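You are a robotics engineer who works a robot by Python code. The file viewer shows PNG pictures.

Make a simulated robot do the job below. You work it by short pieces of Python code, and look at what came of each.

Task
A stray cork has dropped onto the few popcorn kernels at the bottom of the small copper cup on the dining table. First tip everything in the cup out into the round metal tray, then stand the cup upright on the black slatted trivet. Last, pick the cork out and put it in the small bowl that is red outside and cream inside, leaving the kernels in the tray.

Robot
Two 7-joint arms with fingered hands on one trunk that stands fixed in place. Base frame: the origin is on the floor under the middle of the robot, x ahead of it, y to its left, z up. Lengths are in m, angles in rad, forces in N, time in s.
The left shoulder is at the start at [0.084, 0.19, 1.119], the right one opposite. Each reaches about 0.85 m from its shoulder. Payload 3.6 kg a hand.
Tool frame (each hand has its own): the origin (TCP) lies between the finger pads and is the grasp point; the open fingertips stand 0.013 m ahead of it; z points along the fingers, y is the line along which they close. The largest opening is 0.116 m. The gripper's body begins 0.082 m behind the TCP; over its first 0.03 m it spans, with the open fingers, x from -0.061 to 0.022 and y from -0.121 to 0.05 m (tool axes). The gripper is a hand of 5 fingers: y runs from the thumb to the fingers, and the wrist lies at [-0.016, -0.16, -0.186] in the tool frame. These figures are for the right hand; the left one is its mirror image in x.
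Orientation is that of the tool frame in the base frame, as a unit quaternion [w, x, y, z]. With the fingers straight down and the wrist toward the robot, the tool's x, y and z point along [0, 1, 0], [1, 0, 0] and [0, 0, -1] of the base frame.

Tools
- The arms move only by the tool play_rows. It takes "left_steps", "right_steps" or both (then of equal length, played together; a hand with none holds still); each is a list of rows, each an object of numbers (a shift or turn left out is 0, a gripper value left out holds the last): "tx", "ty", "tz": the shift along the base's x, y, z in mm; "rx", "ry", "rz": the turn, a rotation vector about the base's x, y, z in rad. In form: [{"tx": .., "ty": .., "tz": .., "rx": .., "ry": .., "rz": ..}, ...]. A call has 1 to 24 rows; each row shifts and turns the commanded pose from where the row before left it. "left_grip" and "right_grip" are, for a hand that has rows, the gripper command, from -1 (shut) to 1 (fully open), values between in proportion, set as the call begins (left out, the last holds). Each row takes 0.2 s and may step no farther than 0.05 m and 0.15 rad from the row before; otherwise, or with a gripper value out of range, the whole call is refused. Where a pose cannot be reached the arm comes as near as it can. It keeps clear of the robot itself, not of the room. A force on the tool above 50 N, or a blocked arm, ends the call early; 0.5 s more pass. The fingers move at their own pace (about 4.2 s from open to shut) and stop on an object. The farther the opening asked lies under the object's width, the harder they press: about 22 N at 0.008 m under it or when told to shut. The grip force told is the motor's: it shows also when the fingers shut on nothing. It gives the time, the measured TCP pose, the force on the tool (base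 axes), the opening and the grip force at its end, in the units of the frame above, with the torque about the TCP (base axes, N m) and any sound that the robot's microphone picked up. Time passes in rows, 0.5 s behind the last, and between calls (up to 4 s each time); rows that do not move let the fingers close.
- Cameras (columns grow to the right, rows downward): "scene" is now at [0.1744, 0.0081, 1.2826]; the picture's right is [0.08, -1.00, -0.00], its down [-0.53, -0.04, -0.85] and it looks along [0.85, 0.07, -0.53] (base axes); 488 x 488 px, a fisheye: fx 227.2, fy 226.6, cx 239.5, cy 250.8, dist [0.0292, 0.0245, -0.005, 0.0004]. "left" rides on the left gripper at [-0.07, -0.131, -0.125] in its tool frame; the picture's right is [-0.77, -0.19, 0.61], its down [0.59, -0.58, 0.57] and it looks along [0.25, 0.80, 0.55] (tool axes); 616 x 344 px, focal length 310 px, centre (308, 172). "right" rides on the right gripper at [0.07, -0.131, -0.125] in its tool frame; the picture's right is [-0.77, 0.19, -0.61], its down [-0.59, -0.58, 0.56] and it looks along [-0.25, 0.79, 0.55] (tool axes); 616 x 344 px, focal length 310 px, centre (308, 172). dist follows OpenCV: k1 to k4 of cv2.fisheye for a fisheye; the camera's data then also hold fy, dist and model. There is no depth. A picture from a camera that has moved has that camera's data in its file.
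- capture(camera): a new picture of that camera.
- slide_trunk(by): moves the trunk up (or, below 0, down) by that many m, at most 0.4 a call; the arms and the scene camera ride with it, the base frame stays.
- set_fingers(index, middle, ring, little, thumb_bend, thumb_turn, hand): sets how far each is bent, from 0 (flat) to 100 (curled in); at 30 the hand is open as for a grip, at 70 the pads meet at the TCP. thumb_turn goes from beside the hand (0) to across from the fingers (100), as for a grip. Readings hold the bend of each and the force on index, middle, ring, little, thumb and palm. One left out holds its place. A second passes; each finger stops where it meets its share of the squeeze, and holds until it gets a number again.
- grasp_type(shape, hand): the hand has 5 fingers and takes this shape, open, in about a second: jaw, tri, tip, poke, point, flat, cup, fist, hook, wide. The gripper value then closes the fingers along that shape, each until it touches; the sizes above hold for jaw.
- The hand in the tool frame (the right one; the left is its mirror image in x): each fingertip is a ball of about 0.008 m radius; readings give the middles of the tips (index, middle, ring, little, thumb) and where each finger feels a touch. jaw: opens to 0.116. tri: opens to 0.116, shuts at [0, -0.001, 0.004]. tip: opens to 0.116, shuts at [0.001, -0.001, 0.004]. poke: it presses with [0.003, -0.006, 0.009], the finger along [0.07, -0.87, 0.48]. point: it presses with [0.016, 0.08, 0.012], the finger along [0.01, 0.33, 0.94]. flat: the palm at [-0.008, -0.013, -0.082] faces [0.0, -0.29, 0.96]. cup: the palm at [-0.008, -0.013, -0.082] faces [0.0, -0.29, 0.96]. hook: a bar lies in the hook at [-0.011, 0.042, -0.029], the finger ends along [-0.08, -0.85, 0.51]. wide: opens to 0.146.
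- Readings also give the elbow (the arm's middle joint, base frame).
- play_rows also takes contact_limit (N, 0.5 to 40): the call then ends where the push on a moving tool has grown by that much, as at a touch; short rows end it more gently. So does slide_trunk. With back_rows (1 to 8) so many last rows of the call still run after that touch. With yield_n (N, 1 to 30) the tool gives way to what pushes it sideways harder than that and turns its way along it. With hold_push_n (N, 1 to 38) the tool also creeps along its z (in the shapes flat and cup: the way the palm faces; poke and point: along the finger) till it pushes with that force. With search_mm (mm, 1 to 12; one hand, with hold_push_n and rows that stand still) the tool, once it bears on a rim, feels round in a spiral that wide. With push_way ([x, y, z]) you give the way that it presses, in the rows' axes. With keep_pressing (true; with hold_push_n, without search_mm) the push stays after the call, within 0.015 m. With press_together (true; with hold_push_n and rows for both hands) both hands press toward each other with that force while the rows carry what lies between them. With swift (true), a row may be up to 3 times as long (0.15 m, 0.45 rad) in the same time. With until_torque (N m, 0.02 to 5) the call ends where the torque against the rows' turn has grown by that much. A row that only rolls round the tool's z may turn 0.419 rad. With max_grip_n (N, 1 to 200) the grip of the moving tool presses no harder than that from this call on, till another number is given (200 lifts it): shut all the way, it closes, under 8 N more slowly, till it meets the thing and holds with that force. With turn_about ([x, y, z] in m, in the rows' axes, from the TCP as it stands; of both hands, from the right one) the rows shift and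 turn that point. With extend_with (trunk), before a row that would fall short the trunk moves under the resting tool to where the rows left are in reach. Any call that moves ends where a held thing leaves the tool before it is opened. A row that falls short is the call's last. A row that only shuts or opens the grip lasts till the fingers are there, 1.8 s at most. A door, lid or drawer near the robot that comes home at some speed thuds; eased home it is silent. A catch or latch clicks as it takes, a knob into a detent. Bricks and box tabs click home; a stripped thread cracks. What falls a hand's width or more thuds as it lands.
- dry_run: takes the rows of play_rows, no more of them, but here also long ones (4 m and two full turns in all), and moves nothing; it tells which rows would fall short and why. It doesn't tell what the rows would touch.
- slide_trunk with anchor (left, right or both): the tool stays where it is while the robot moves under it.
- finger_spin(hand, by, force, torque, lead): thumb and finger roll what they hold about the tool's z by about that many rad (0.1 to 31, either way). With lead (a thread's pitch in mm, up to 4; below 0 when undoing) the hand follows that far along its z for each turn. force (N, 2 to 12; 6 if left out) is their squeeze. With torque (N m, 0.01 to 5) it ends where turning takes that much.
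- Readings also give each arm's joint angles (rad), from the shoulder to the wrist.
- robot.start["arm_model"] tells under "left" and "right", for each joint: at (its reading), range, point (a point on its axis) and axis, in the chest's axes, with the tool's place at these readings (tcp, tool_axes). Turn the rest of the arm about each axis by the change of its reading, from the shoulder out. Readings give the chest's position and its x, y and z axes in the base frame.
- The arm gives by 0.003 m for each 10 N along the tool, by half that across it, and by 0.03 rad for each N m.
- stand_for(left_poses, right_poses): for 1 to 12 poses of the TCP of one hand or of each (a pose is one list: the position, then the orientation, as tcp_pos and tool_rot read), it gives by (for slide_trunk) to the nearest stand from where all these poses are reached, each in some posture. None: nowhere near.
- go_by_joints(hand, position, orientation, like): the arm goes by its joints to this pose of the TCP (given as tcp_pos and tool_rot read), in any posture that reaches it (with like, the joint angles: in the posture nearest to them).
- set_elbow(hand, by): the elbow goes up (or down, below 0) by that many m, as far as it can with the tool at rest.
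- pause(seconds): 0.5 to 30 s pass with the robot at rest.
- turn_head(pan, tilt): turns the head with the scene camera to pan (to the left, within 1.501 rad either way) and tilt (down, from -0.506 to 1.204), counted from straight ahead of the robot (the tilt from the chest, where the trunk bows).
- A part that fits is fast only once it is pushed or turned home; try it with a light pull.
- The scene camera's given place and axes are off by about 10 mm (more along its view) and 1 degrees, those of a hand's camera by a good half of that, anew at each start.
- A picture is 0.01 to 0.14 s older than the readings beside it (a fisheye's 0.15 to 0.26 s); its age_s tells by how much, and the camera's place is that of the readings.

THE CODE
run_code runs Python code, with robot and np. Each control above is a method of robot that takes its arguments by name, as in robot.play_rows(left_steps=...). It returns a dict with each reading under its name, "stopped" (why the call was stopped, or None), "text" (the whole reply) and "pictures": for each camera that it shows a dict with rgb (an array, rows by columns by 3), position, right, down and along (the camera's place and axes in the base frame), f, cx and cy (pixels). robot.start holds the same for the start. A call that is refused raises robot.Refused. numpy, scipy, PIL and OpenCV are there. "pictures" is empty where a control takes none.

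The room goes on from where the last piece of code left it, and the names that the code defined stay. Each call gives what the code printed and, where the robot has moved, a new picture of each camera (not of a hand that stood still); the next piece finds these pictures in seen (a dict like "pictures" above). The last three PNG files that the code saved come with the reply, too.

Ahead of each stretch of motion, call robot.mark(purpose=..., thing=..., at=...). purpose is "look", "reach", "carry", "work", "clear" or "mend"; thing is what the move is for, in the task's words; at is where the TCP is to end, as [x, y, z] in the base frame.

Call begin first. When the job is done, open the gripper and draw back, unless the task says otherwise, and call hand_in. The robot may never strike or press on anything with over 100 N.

Request:
begin()

```text
The code runs in /workdir/runs/start0.
t: 0.0
left_tcp_pos: [0.5539, 0.2173, 1.0816]
left_tool_rot: [0.0, 0.708, 0.707, 0.001]
left_wrist_force: [-0.8, -0.1, -0.2]
left_wrist_torque: [-0.01, -0.01, -0.02]
left_gripper_width: 0.1159
left_finger_force: 0.2
left_shape: jaw
left_bend: [30.0, 30.0, 30.0, 30.0, 30.0, 98.0]
left_finger forces: [0.0, 0.0, 0.0, 0.0, 0.0, 0.0]
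left_fingertips: [[-0.0085, 0.0666, 0.0048], [0.0101, 0.0666, 0.0047], [0.028, 0.0664, 0.0], [0.0445, 0.0654, -0.0202], [0.0, -0.0661, 0.0034]]
left_joint angles: [1.047, 0.848, 0.005, 2.11, 0.801, -2.007, 0.634]
left_elbow: [0.3212, 0.3742, 1.0275]
right_tcp_pos: [0.553, -0.2395, 1.1027]
right_tool_rot: [0.0, 0.708, 0.707, 0.0]
right_wrist_force: [0.0, -0.4, 0.4]
right_wrist_torque: [0.02, 0.03, 0.0]
right_gripper_width: 0.116
right_finger_force: 0.1
right_shape: jaw
right_bend: [30.0, 30.0, 30.0, 30.0, 30.0, 98.0]
right_finger forces: [0.1, 0.0, 0.0, 0.1, 0.1, 0.1]
right_fingertips: [[0.0088, 0.0659, 0.0053], [-0.0096, 0.0663, 0.0047], [-0.028, 0.0655, -0.0002], [-0.0436, 0.0659, -0.0196], [0.0003, -0.0678, 0.0042]]
right_joint angles: [1.086, 1.164, -0.129, 2.066, 1.066, -1.784, 0.761]
right_elbow: [0.2792, -0.4329, 1.0954]
trunk travel left (down, up): [-0.307, 0.455]
chest position: [0.0475, -0.0001, 1.115]
chest axes: [[0.9882, -0.0004, -0.1534], [0.0004, 1.0, 0.0], [0.1534, -0.0001, 0.9882]]
head pan, tilt: [0.08, 0.557]
at 0 s; pictures: scene, right, left
```

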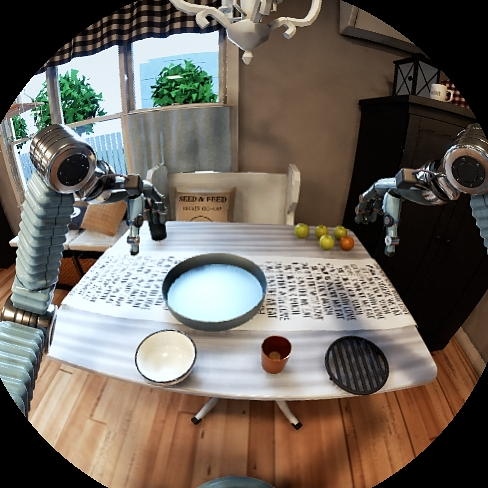

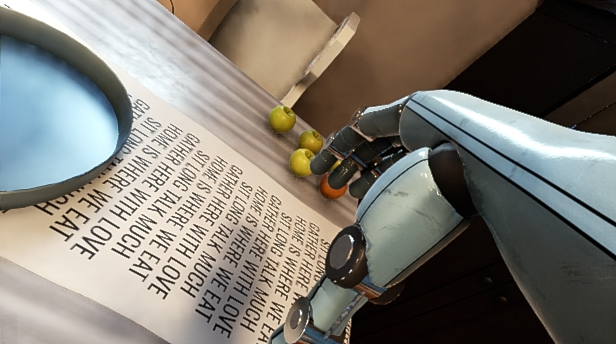

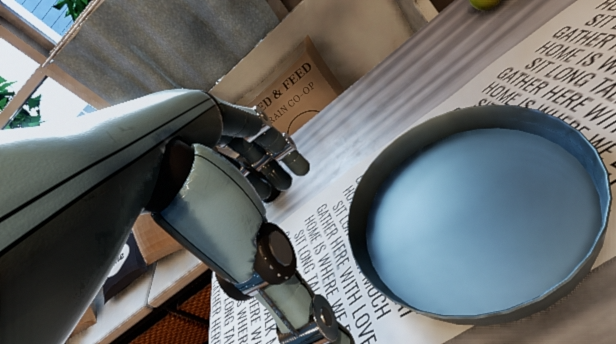

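```python
import cv2, json
from PIL import Image
print(robot.start.keys())
for k,v in robot.start['pictures'].items():
    print(k,{a:(b if a!='rgb' else b.shape) for a,b in v.items()})
print(robot.start['arm_model'])
p=robot.start['pictures']['scene']
im=Image.fromarray(p['rgb'])
im.crop((110,230,410,420)).resize((1500,950),Image.LANCZOS).save('a.png')
print([m for m in dir(robot) if not m.startswith('_')])
```

```text
dict_keys(['stopped', 'text', 't', 'left_tcp_pos', 'left_tool_rot', 'left_wrist_force', 'left_wrist_torque', 'left_gripper_width', 'left_finger_force', 'left_shape', 'left_bend', 'left_finger forces', 'left_fingertips', 'left_joint angles', 'left_elbow', 'right_tcp_pos', 'right_tool_rot', 'right_wrist_force', 'right_wrist_torque', 'right_gripper_width', 'right_finger_force', 'right_shape', 'right_bend', 'right_finger forces', 'right_fingertips', 'right_joint angles', 'right_elbow', 'trunk travel left (down, up)', 'chest position', 'chest axes', 'head pan, tilt', 'pictures', 'arm_model'])
scene {'position': array([0.1744, 0.0081, 1.2826]), 'right': array([ 7.950e-02, -9.968e-01, -1.000e-04]), 'down': array([-0.5278, -0.042 , -0.8483]), 'along': array([ 0.8457,  0.0675, -0.5294]), 'f': 227.2, 'cx': 239.5, 'cy': 250.8, 'fy': 226.6, 'dist': array([ 0.0292,  0.0245, -0.005 ,  0.0004]), 'model': 'fisheye', 'age_s': 0.229, 'rgb': (488, 488, 3)}
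right {'position': array([ 0.4224, -0.1716,  1.2283]), 'right': array([ 0.1883, -0.7688,  0.6111]), 'down': array([-0.5762, -0.5904, -0.5652]), 'along': array([ 0.7953, -0.2458, -0.5542]), 'f': 309.7, 'cx': 308.0, 'cy': 172.0, 'age_s': 0.039, 'rgb': (344, 616, 3)}
left {'position': array([0.425 , 0.1485, 1.2053]), 'right': array([-0.1889, -0.7685, -0.6113]), 'down': array([-0.576 ,  0.5909, -0.5648]), 'along': array([ 0.7953,  0.2455, -0.5543]), 'f': 309.7, 'cx': 308.0, 'cy': 172.0, 'age_s': 0.031, 'rgb': (344, 616, 3)}
{'left': {'at': [1.04755, 0.84736, 0.00524, 2.10993, 0.80163, -2.00643, 0.63286], 'range': [[-1.15192, 2.96706], [-0.40143, 2.56563], [-2.56563, 2.56563], [0.03491, 2.51327], [-2.86234, 2.86234], [-2.00713, 2.00713], [-3.00197, 3.00197]], 'point': [[0.0196, 0.1246, 0.0001], [0.037, 0.1897, 0.0097], [0.1062, 0.248, -0.0141], [0.2823, 0.3768, -0.0452], [0.3125, 0.3392, 0.0385], [0.3217, 0.2342, 0.2036], [0.3677, 0.2342, 0.1735]], 'axis': [[0.0001, -0.9554, -0.2955], [0.4994, -0.2559, 0.8277], [-0.7397, -0.6233, 0.2536], [0.4536, -0.7403, -0.4962], [-0.0467, 0.5363, -0.8428], [-0.324, -0.8062, -0.495], [-0.837, 0.0003, 0.5473]], 'slides': [False, False, False, False, False, False, False], 'tcp': [0.5085, 0.2179, 0.044], 'tool_axes': [[0.0004, 1.0, 0.0], [0.9882, -0.0004, 0.1534], [0.1534, -0.0001, -0.9882]]}, 'right': {'at': [1.08594, 1.16396, -0.12933, 2.06612, 1.06675, -1.78442, 0.76114], 'range': [[-1.15192, 2.96706], [-0.40143, 2.56563], [-2.56563, 2.56563], [0.03491, 2.51327], [-2.86234, 2.86234], [-2.00713, 2.00713], [-3.00197, 3.00197]], 'point': [[0.0196, -0.1245, 0.0001], [0.0373, -0.1894, 0.0103], [0.0911, -0.2658, 0.0043], [0.2326, -0.4345, 0.0127], [0.2743, -0.3887, 0.087], [0.3153, -0.2566, 0.2256], [0.3614, -0.2566, 0.1955]], 'axis': [[-0.0001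, -0.9553, 0.2956], [-0.4658, -0.2615, -0.8454], [0.5746, -0.8159, -0.0643], [-0.6072, -0.4776, 0.635], [0.2097, 0.6745, 0.7079], [0.3778, -0.7236, 0.5776], [0.8369, 0.0, -0.5474]], 'slides': [False, False, False, False, False, False, False], 'tcp': [0.5021, -0.2404, 0.066], 'tool_axes': [[-0.0004, 1.0, -0.0005], [0.9882, 0.0004, 0.1532], [0.1532, -0.0004, -0.9882]]}}
['Refused', 'start']
at 0 s; pictures: a.png
```

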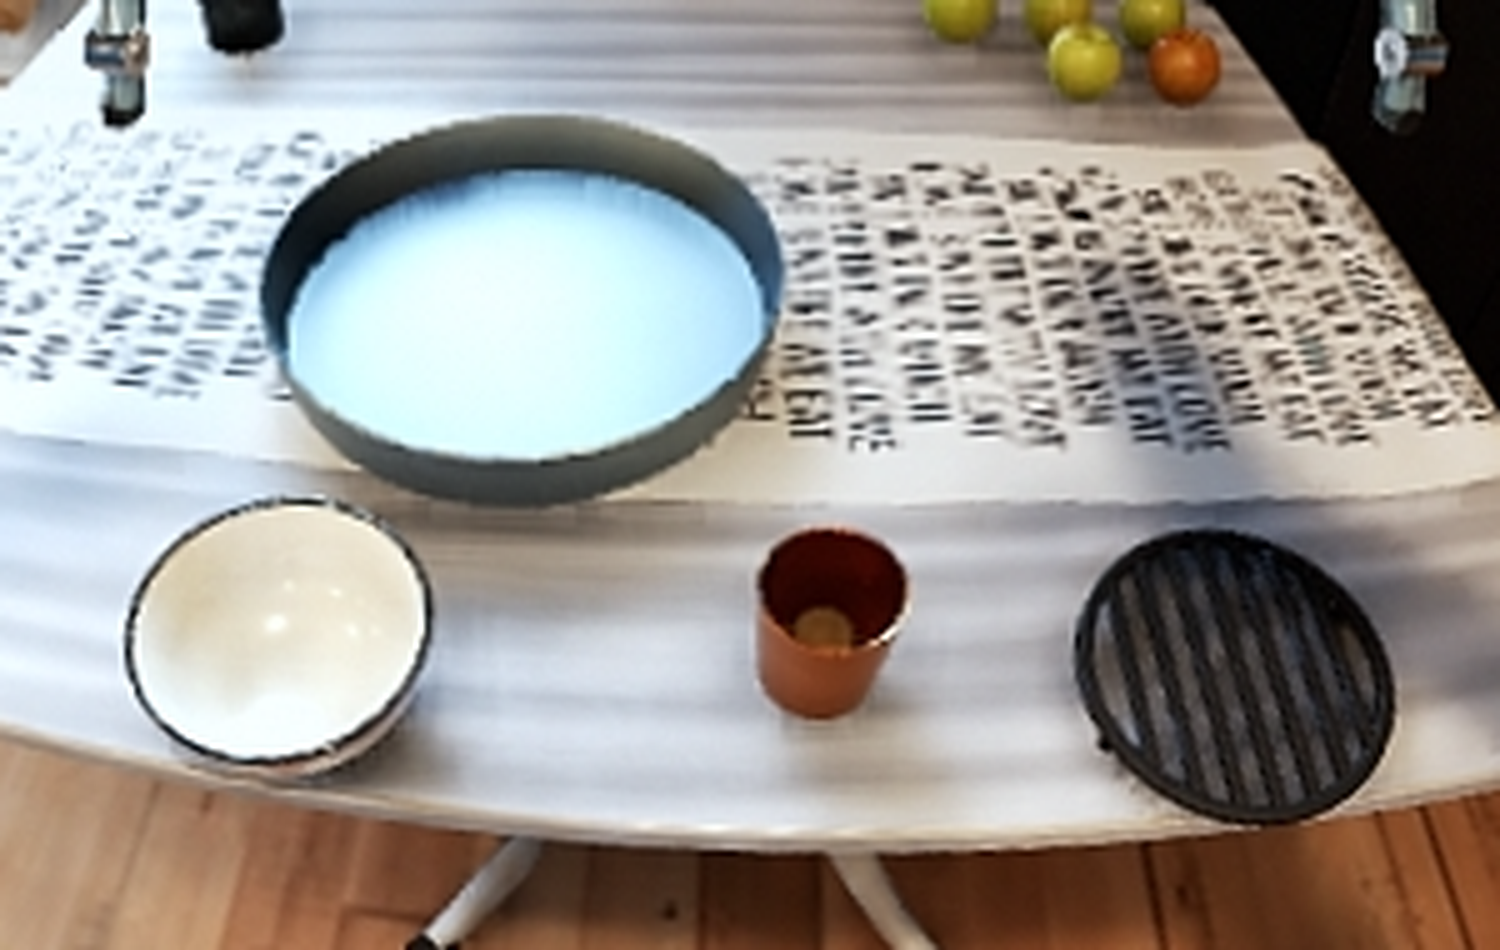

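```python
from scipy.spatial.transform import Rotation as Rot
from scipy.optimize import least_squares
np.set_printoptions(precision=4,suppress=True,linewidth=150)
def camR(p): return np.array([p['right'],p['down'],p['along']]).T
def ray(p,uv):
    uv=np.atleast_2d(np.array(uv,float))
    if p.get('model')=='fisheye':
        K=np.array([[p['f'],0,p['cx']],[0,p['fy'],p['cy']],[0,0,1]])
        n=cv2.fisheye.undistortPoints(uv.reshape(-1,1,2),K,np.array(p['dist'],float)).reshape(-1,2)
    else:
        n=(uv-[p['cx'],p['cy']])/p['f']
    d=np.c_[n,np.ones(len(n))]@camR(p).T
    return d/np.linalg.norm(d,axis=1,keepdims=True)
def proj(p,X):
    X=np.atleast_2d(np.array(X,float))
    c=(X-p['position'])@camR(p)
    if p.get('model')=='fisheye':
        r=np.hypot(c[:,0],c[:,1]); th=np.arctan2(r,c[:,2]); k=p['dist']
        td=th*(1+k[0]*th**2+k[1]*th**4+k[2]*th**6+k[3]*th**8)
        return np.c_[p['f']*td*c[:,0]/r+p['cx'],p['fy']*td*c[:,1]/r+p['cy']]
    return np.c_[p['f']*c[:,0]/c[:,2]+p['cx'],p['f']*c[:,1]/c[:,2]+p['cy']]
def onz(p,uv,z):
    d=ray(p,uv); t=(z-p['position'][2])/d[:,2]
    return p['position']+d*t[:,None]
def tri(obs):
    A=np.zeros((3,3));b=np.zeros(3)
    for p,uv in obs:
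        d=ray(p,uv)[0];M=np.eye(3)-np.outer(d,d);A+=M;b+=M@p['position']
    X=np.linalg.solve(A,b)
    return X,[ (proj(p,X)[0]-uv).round(1) for p,uv in obs]
def cap(cam,n=6):
    ps=[]
    for i in range(n):
        r=robot.capture(camera=cam); ps.append(r['pictures'][cam])
    p=dict(ps[-1]); p['rgb']=np.mean([q['rgb'].astype(float) for q in ps],0).round().astype(np.uint8)
    return p
def crop(p,box,s,name,pts=None,gamma=1):
    a=p['rgb']
    if gamma!=1: a=(255*(a/255.)**gamma).astype(np.uint8)
    im=np.array(Image.fromarray(a).crop(box).resize(((box[2]-box[0])*s,(box[3]-box[1])*s),Image.BICUBIC))
    if pts is not None:
        for u,v in pts:
            cv2.circle(im,(int(round((u-box[0]+.5)*s-.5)),int(round((v-box[1]+.5)*s-.5))),2,(0,255,0),-1)
    Image.fromarray(im).save(name)
r=robot.capture(camera='scene'); print(r.keys(), r['text'][:300])
S0=cap('scene');R0=cap('right');L0=cap('left')
crop(S0,(40,200,440,420),4,'a.png');crop(R0,(0,0,616,344),2,'b.png');crop(L0,(0,0,616,344),2,'c.png')
```

```text
dict_keys(['stopped', 'text', 'taken', 'pictures']) taken
at 0 s; pictures: a.png, b.png, c.png
```

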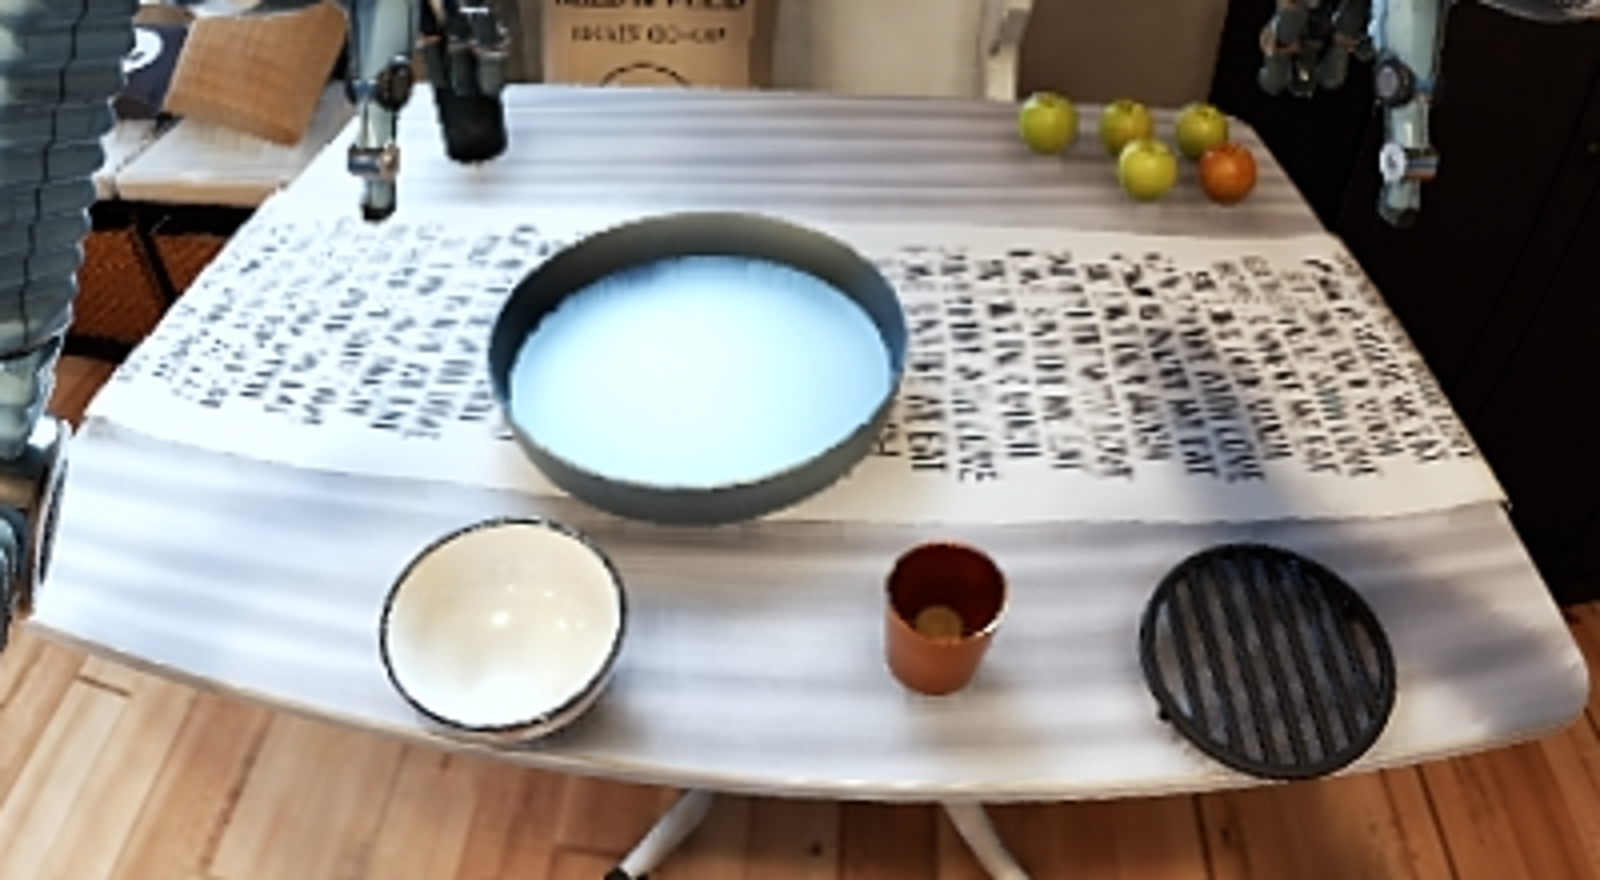

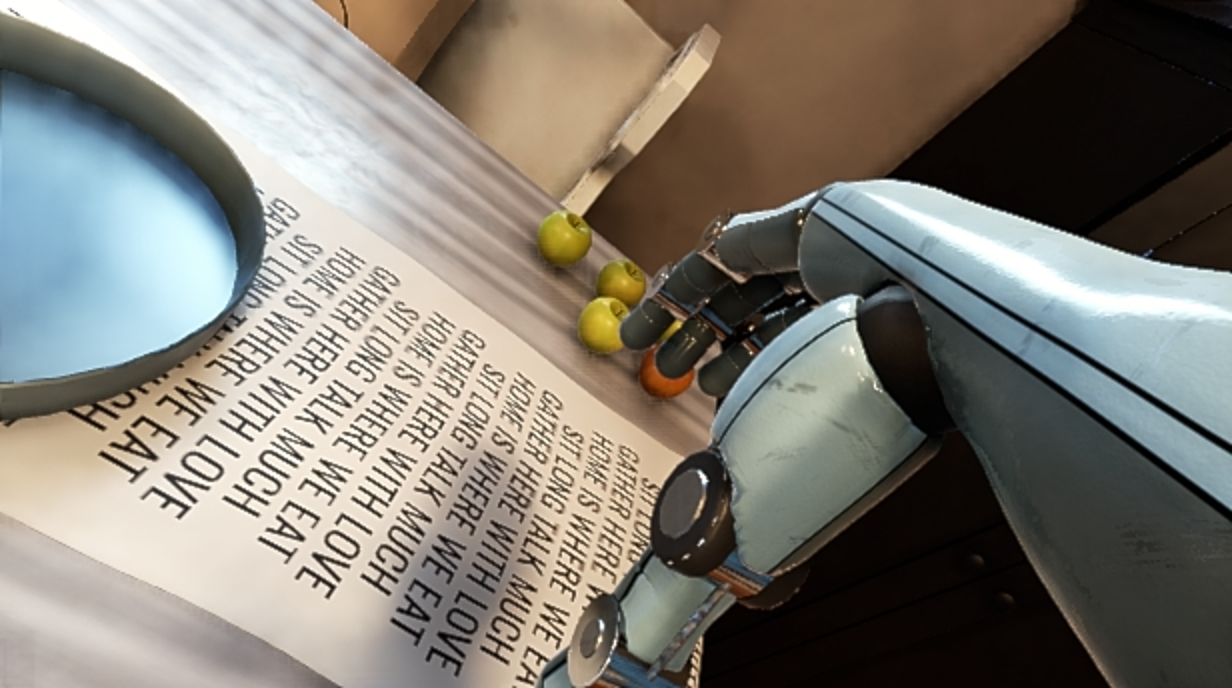

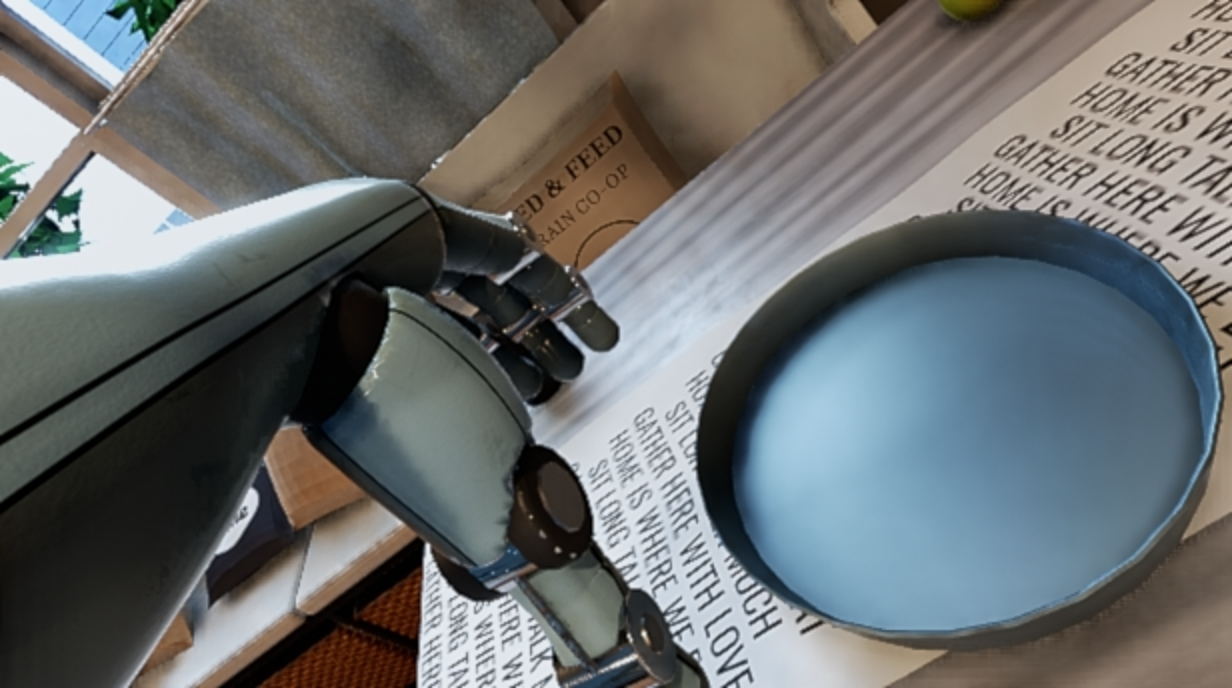

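```python
def un(pts,box,s): return (np.array(pts,float)+.5)/s-.5+np.array(box[:2])
sb=(40,200)
trS=un([(488,360),(505,295),(560,248),(630,220),(710,211),(790,222),(860,255),(900,305),(907,345),(890,400),(840,448),(770,480),(690,489),(610,477),(540,440),(500,398)],sb,4)
trL=un([(697,460),(710,380),(760,305),(830,250),(900,222),(990,209),(1070,220),(1150,260),(1200,320),(1222,390),(1205,470),(1140,555),(1050,612),(950,636),(860,630),(780,595),(720,535)],(0,0),2)
trR=un([(10,12),(100,52),(180,105),(240,165),(265,225),(252,280),(210,322),(150,354),(80,374),(10,386)],(0,0),2)
def fitc(obs,x0,z=None):
    def f(x):
        zz=x[3] if z is None else z
        return np.concatenate([np.linalg.norm(onz(p,uv,zz)[:,:2]-x[:2],axis=1)-x[2] for p,uv in obs])
    s=least_squares(f,x0 if z is None else x0[:3]); return s.x,np.sqrt(np.mean(s.fun**2))
print(fitc([(S0,trS),(L0,trL),(R0,trR)],[.7,.1,.15,.8]))
print(fitc([(L0,trL),(R0,trR)],[.7,.1,.15,.8]))
print(fitc([(S0,trS),(L0,trL)],[.7,.1,.15,.8]))
flS=un([(512,380),(540,315),(600,275),(700,255),(790,268),(860,310),(890,360)],sb,4)
flL=un([(735,470),(760,380),(830,305),(920,263),(1000,257),(1090,280),(1160,330),(1198,400),(760,555)],(0,0),2)
flR=un([(5,70),(90,103),(170,152),(220,205),(237,255),(228,295)],(0,0),2)
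print('floor',fitc([(S0,flS),(L0,flL),(R0,flR)],[.7,.1,.15,.8]),fitc([(L0,flL),(R0,flR)],[.7,.1,.15,.8]))
for a,b in [((1047,123),(564,239)),((1146,170),(604,325)),((1126,126),(621,283))]:
    print(tri([(S0,un(a,sb,4)),(R0,un(b,(0,0),2))]))
def ortho(p,z,xr=(.3,1.1),yr=(-.55,.55),res=.001):
    xs=np.arange(xr[1],xr[0],-res);ys=np.arange(yr[1],yr[0],-res)
    X,Y=np.meshgrid(xs,ys,indexing='ij')
    uv=proj(p,np.c_[X.ravel(),Y.ravel(),np.full(X.size,z)]).astype(np.float32)
    return cv2.remap(p['rgb'],uv[:,0].reshape(X.shape),uv[:,1].reshape(X.shape),cv2.INTER_CUBIC)
for p,n in [(S0,'a'),(R0,'b'),(L0,'c')]: Image.fromarray(ortho(p,.76)).save(n+'.png')
```

```text
(array([0.7256, 0.1267, 0.1702, 0.8197]), np.float64(0.005291515952591073))
(array([0.7283, 0.1223, 0.1706, 0.8161]), np.float64(0.002246795632615931))
(array([0.7088, 0.127 , 0.1623, 0.8362]), np.float64(0.0038770736328113263))
floor (array([0.7242, 0.1273, 0.1607, 0.7751]), np.float64(0.0071585584612010415)) (array([0.7323, 0.1216, 0.1607, 0.7661]), np.float64(0.0035124575705020454))
(array([ 1.2985, -0.2488,  0.7246]), [array([0.4, 0.8]), array([ 0.3, -1.6])])
(array([ 1.1689, -0.3614,  0.7285]), [array([0.9, 1. ]), array([-0.2, -2.3])])
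(array([ 1.3106, -0.3681,  0.7204]), [array([0.6, 0.8]), array([ 0.1, -1.7])])
at 0 s; pictures: a.png, b.png, c.png
```

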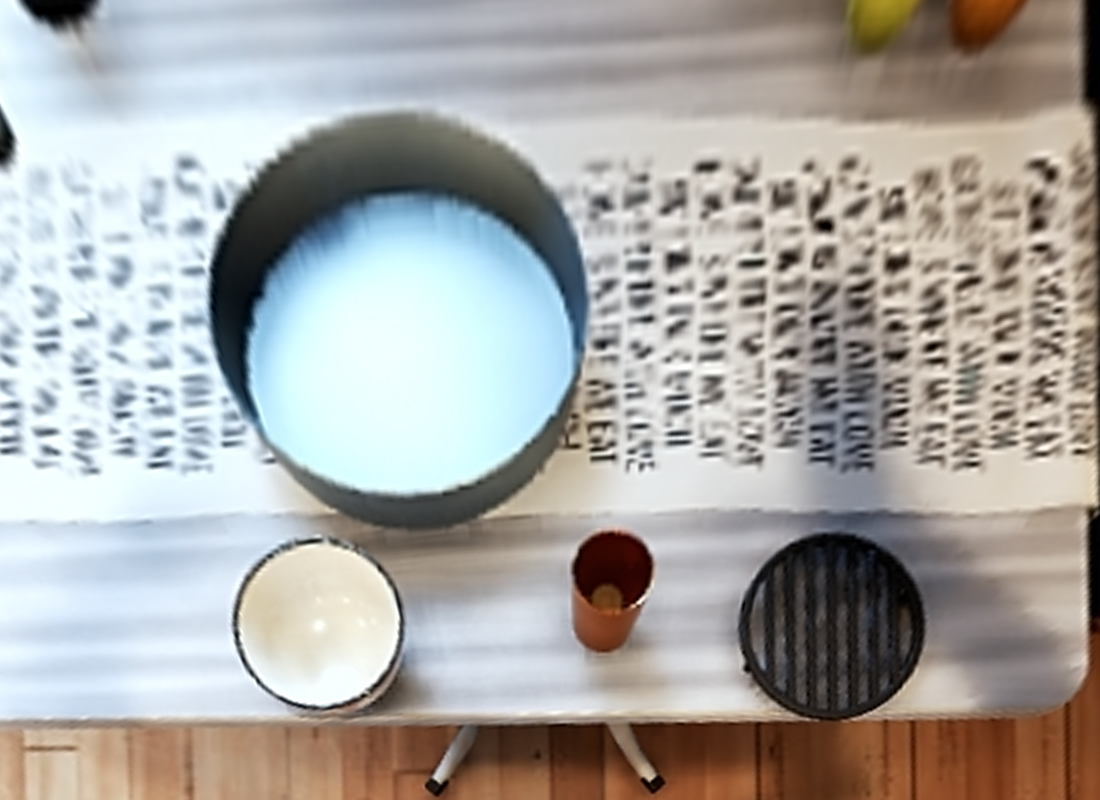

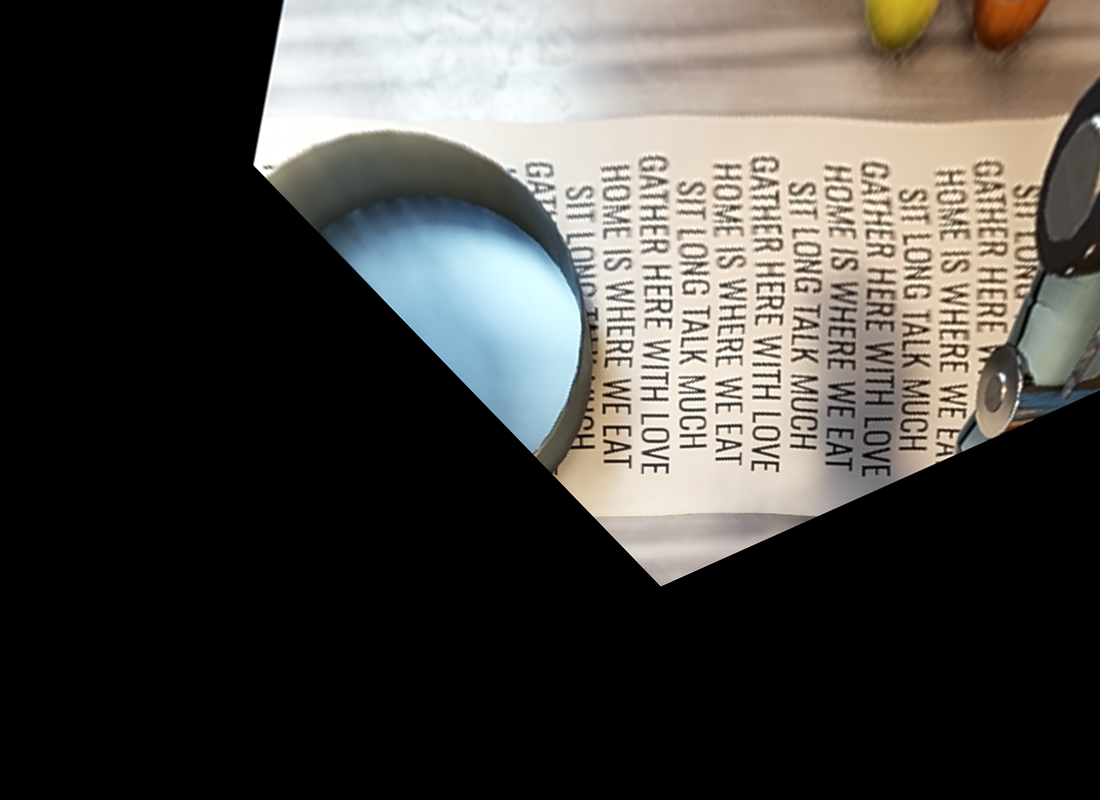

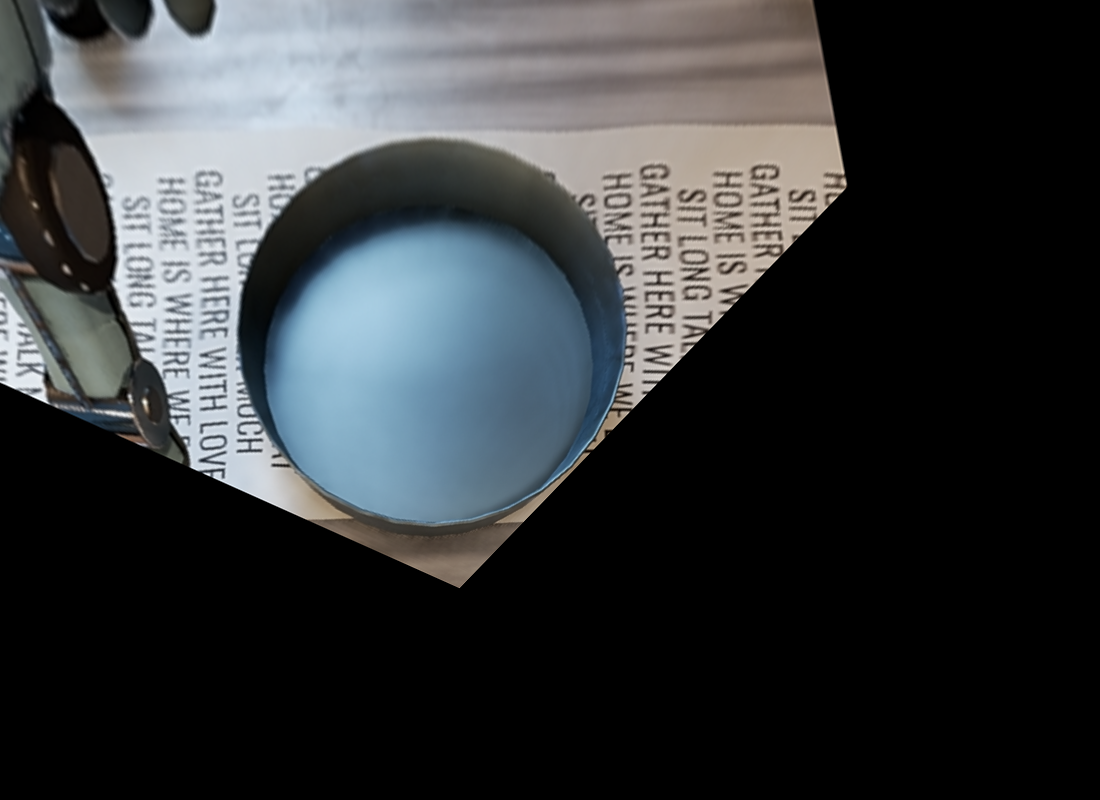

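```python
S0=cap('scene',16)
crop(S0,(250,325,305,385),16,'a.png',gamma=.7)
crop(S0,(315,325,400,405),12,'b.png',gamma=.6)
crop(S0,(125,320,210,395),12,'c.png')
```

```text
at 0 s; pictures: a.png, b.png, c.png
```

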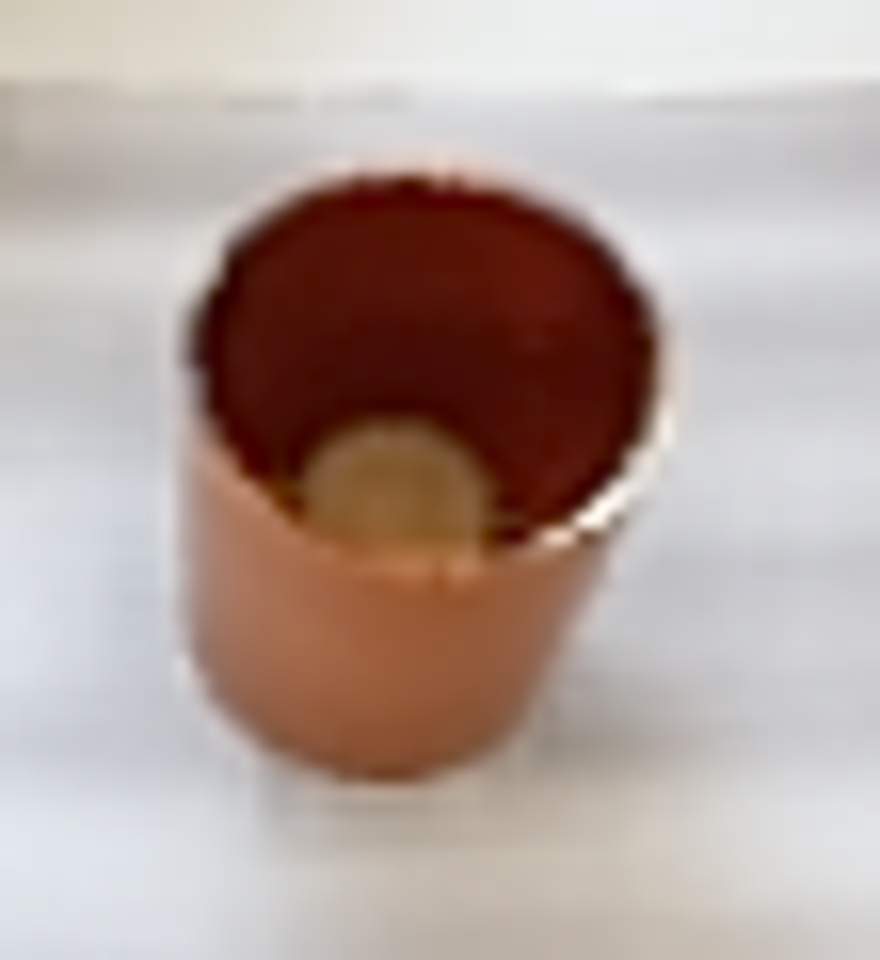

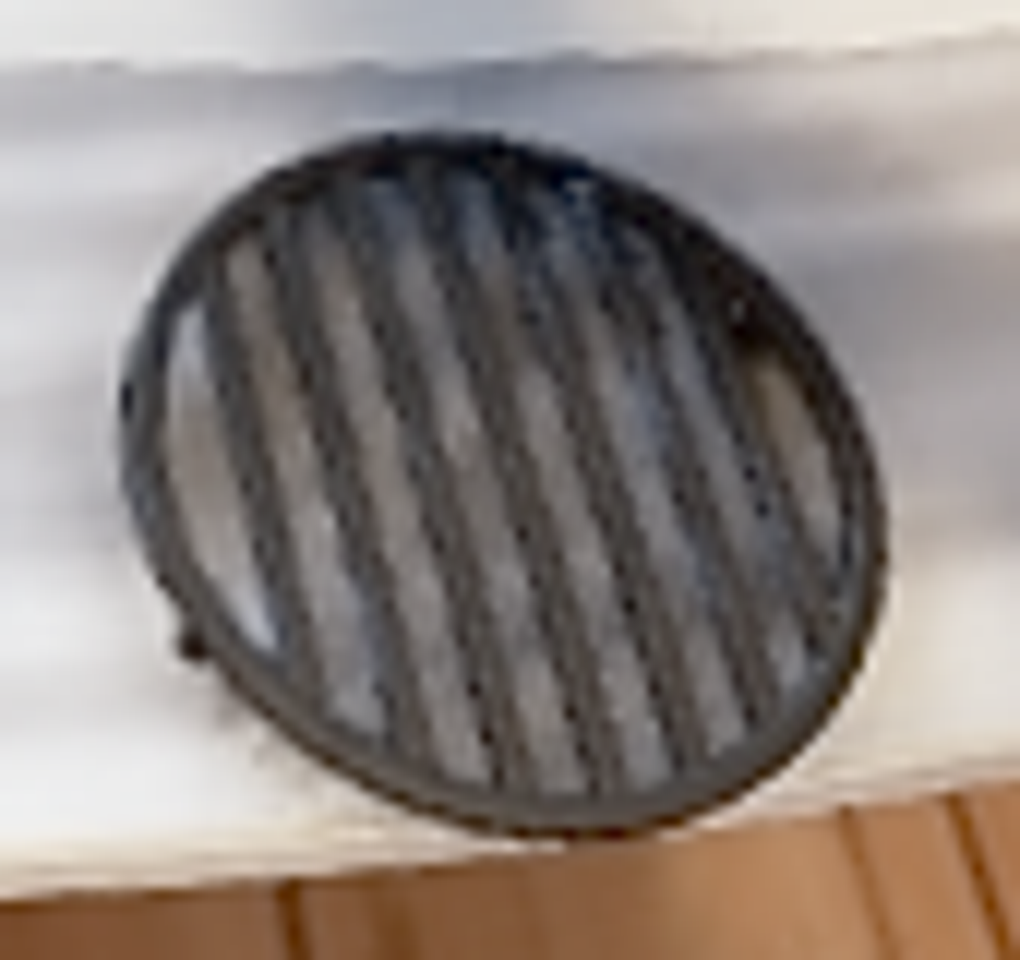

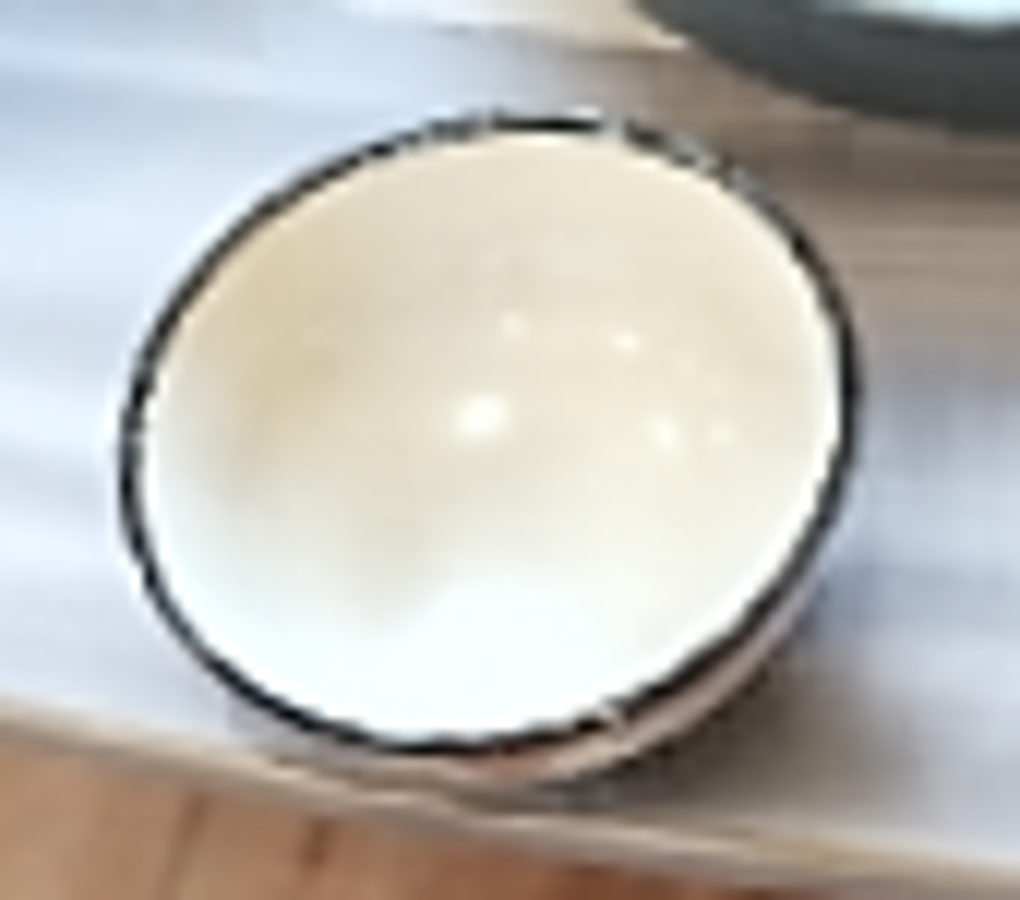

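```python
cupRim=un([(186,340),(225,235),(310,180),(420,163),(530,185),(620,245),(672,350),(660,455),(590,535),(450,572),(320,545),(225,465)],(250,325),16)
cupBot=un([(200,665),(235,720),(300,768),(380,783),(460,765),(520,710)],(250,325),16)
triv=un([(120,400),(150,305),(230,205),(330,145),(440,130),(580,160),(710,240),(820,360),(880,480),(880,590),(820,705),(720,785),(600,815),(470,800),(340,740),(230,650),(150,530)],(315,325),12)
bowl=un([(128,460),(160,340),(250,220),(380,150),(530,122),(680,150),(800,245),(852,380),(820,530),(720,655),(580,730),(430,752),(290,715),(170,610)],(125,320),12)
# align the scene camera with the two hand cameras: tray rim + runner text correspondences + fingertips
def o2w(u,v,z=.76): return np.array([1.1-v*.001,.55-u*.001,z])
oS=cv2.cvtColor(ortho(S0,.76),cv2.COLOR_RGB2GRAY).astype(np.float32)
corr=[]
for p,cs in [(R0,[(650,220),(650,420),(760,220),(760,420),(880,220),(880,420),(960,250)]),(L0,[(180,220),(200,380),(680,220)])]:
    o=cv2.GaussianBlur(cv2.cvtColor(ortho(p,.76),cv2.COLOR_RGB2GRAY).astype(np.float32),(0,0),2)
    for u,v in cs:
        h=70;w=45
        t=o[v-h:v+h,u-w:u+w]; m=cv2.matchTemplate(oS[v-h-20:v+h+20,u-w-32:u+w+8],t,cv2.TM_CCOEFF_NORMED)
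        _,mx,_,l=cv2.minMaxLoc(m); du,dv=l[0]-32,l[1]-20
        print(u,v,du,dv,round(mx,2))
        if mx>.5: corr.append((o2w(u,v),proj(S0,o2w(u+du,v+dv))[0]))
def adj(p,x):
    q=dict(p);R=camR(p)@Rot.from_rotvec(x[3:6]).as_matrix()
    q['position']=p['position']+camR(p)@x[:3];q['right'],q['down'],q['along']=R.T;return q
f=lambda x:np.r_[np.concatenate([proj(adj(S0,x),X)[0]-uv for X,uv in corr])/1.5,x[:3]/.008,x[3:]/.012]
xS=least_squares(f,np.zeros(6)).x;print(xS)
for P in (S0,adj(S0,xS)):
    print('bot',fitc([(P,cupBot)],[.48,-.05,.03],.76))
    for z in (.82,.83,.84,.85): print(z,fitc([(P,cupRim)],[.48,-.05,.03],z))
    print('triv',fitc([(P,triv)],[.48,-.28,.09],.78),'bowl',fitc([(P,bowl)],[.48,.2,.08],.83))
```

```text
650 220 -17 -2 0.44
650 420 -15 -2 0.77
760 220 -19 -1 0.44
760 420 -16 -3 0.71
880 220 -21 -2 0.5
880 420 -18 -4 0.43
960 250 -23 -2 0.5
180 220 -19 -9 0.56
200 380 -23 -7 0.31
680 220 -18 -9 0.44
[ 0.006   0.0007 -0.0019 -0.0029  0.0098 -0.0046]
bot (array([ 0.4756, -0.0517,  0.0274]), np.float64(0.0001965443094170532))
0.82 (array([ 0.4888, -0.055 ,  0.0373]), np.float64(0.00040796541969806264))
0.83 (array([ 0.482 , -0.0536,  0.0365]), np.float64(0.0003991464525633193))
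0.84 (array([ 0.4752, -0.0522,  0.0357]), np.float64(0.0003903274854271153))
0.85 (array([ 0.4684, -0.0509,  0.0349]), np.float64(0.00038150851829092235))
triv (array([ 0.4647, -0.271 ,  0.0869]), np.float64(0.0012998474511682566)) bowl (array([0.4357, 0.2014, 0.0726]), np.float64(0.0005572035258544183))
bot (array([ 0.4728, -0.0645,  0.0275]), np.float64(0.00018097714424269846))
0.82 (array([ 0.4861, -0.0673,  0.0373]), np.float64(0.0003518430839849903))
0.83 (array([ 0.4793, -0.0658,  0.0365]), np.float64(0.00034424317953430484))
0.84 (array([ 0.4726, -0.0643,  0.0357]), np.float64(0.0003366432750836299))
0.85 (array([ 0.4658, -0.0628,  0.0349]), np.float64(0.0003290433706329658))
triv (array([ 0.4618, -0.2849,  0.0875]), np.float64(0.0012884093154619137)) bowl (array([0.4332, 0.1886, 0.0721]), np.float64(0.00047833779633285666))
at 0 s; pictures: none, as the robot has not moved
```

```python
ST=dict(robot.start)
def q2R(q): return Rot.from_quat([q[1],q[2],q[3],q[0]])
def R2q(R):
    q=R.as_quat(); return [q[3],q[0],q[1],q[2]]
def pose(h): return np.array(ST[h+'_tcp_pos'],float),q2R(ST[h+'_tool_rot'])
def upd(r):
    ST.update({k:v for k,v in r.items() if k!='pictures'}); return r
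def side(a,p):
    a,p=np.radians([a,p]); z=np.array([np.cos(a)*np.cos(p),np.sin(a)*np.cos(p),-np.sin(p)]);y=np.array([np.sin(a),-np.cos(a),0])
    return Rot.from_matrix(np.c_[np.cross(y,z),y,z])
from scipy.interpolate import PchipInterpolator, CubicSpline
from scipy.spatial.transform import RotationSpline, Slerp
def ease(n,a=.3,b=.3):
    t=(np.arange(400)+.5)/400
    v=np.ones(400)
    if a>0: v=np.minimum(v,np.sin(np.pi/2*np.minimum(t/a,1)))
    if b>0: v=np.minimum(v,np.sin(np.pi/2*np.minimum((1-t)/b,1)))
    s=np.r_[0,np.cumsum(v)];s/=s[-1]
    return np.interp(np.linspace(0,1,n+1),np.linspace(0,1,401),s)
def path(wps,n,a=.3,b=.3):
    P=np.array([w[0] for w in wps],float);Rs=Rot.concatenate([w[1] for w in wps])
    d=[max(np.linalg.norm(P[i+1]-P[i])/.05,(Rs[i+1]*Rs[i].inv()).magnitude()/.15,1e-3) for i in range(len(P)-1)]
    s=np.r_[0,np.cumsum(d)];s/=s[-1]
    t=np.clip(ease(n,a,b),0,1)
    pp=PchipInterpolator(s,P)(t); rr=Slerp(s,Rs)(t)
    return [(pp[i],rr[i]) for i in range(n+1)]
def rows(ps):
    out=[]
    for (p0,r0),(p1,r1) in zip(ps[:-1],ps[1:]):
        d=(p1-p0)*1000;w=(r1*r0.inv()).as_rotvec()
        out.append(dict(tx=float(d[0]),ty=float(d[1]),tz=float(d[2]),rx=float(w[0]),ry=float(w[1]),rz=float(w[2])))
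    return out
def mx(rw): return max(np.linalg.norm([r['tx'],r['ty'],r['tz']]) for r in rw),max(np.linalg.norm([r['rx'],r['ry'],r['rz']]) for r in rw)
cup=np.array([.473,-.066,.76])
Rg=side(75,20)
G=cup+[0,0,.057]
PRE=G-Rg.apply([0,0,.10])+[0,0,.02]
p0,r0=pose('right')
ps=path([(p0,r0),(PRE,Rg)],16);rw=rows(ps);print(PRE,mx(rw))
r=robot.dry_run(right_steps=rw);print(r)
r=robot.dry_run(right_steps=rows([(p0,r0),(PRE,Rg),(G,Rg)]));print(r)
```

```text
[ 0.4487 -0.1568  0.8712] (np.float64(21.344680630460456), np.float64(0.0995635910093724))
{'stopped': None, 'text': 'every row is in reach\nright fingertips at the last pose, as now bent (base frame): [[0.514, -0.167, 0.878], [0.512, -0.174, 0.861], [0.51, -0.184, 0.845], [0.503, -0.207, 0.837], [0.384, -0.137, 0.87]]', 'every row is in reach': '', 'right fingertips at the last pose, as now bent (base frame)': [[0.514, -0.167, 0.878], [0.512, -0.174, 0.861], [0.51, -0.184, 0.845], [0.503, -0.207, 0.837], [0.384, -0.137, 0.87]], 'pictures': {}}
{'stopped': None, 'text': 'every row is in reach\nright fingertips at the last pose, as now bent (base frame): [[0.538, -0.076, 0.824], [0.537, -0.083, 0.806], [0.534, -0.093, 0.791], [0.528, -0.117, 0.783], [0.409, -0.046, 0.816]]', 'every row is in reach': '', 'right fingertips at the last pose, as now bent (base frame)': [[0.538, -0.076, 0.824], [0.537, -0.083, 0.806], [0.534, -0.093, 0.791], [0.528, -0.117, 0.783], [0.409, -0.046, 0.816]], 'pictures': {}}
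at 0 s; pictures: scene
```

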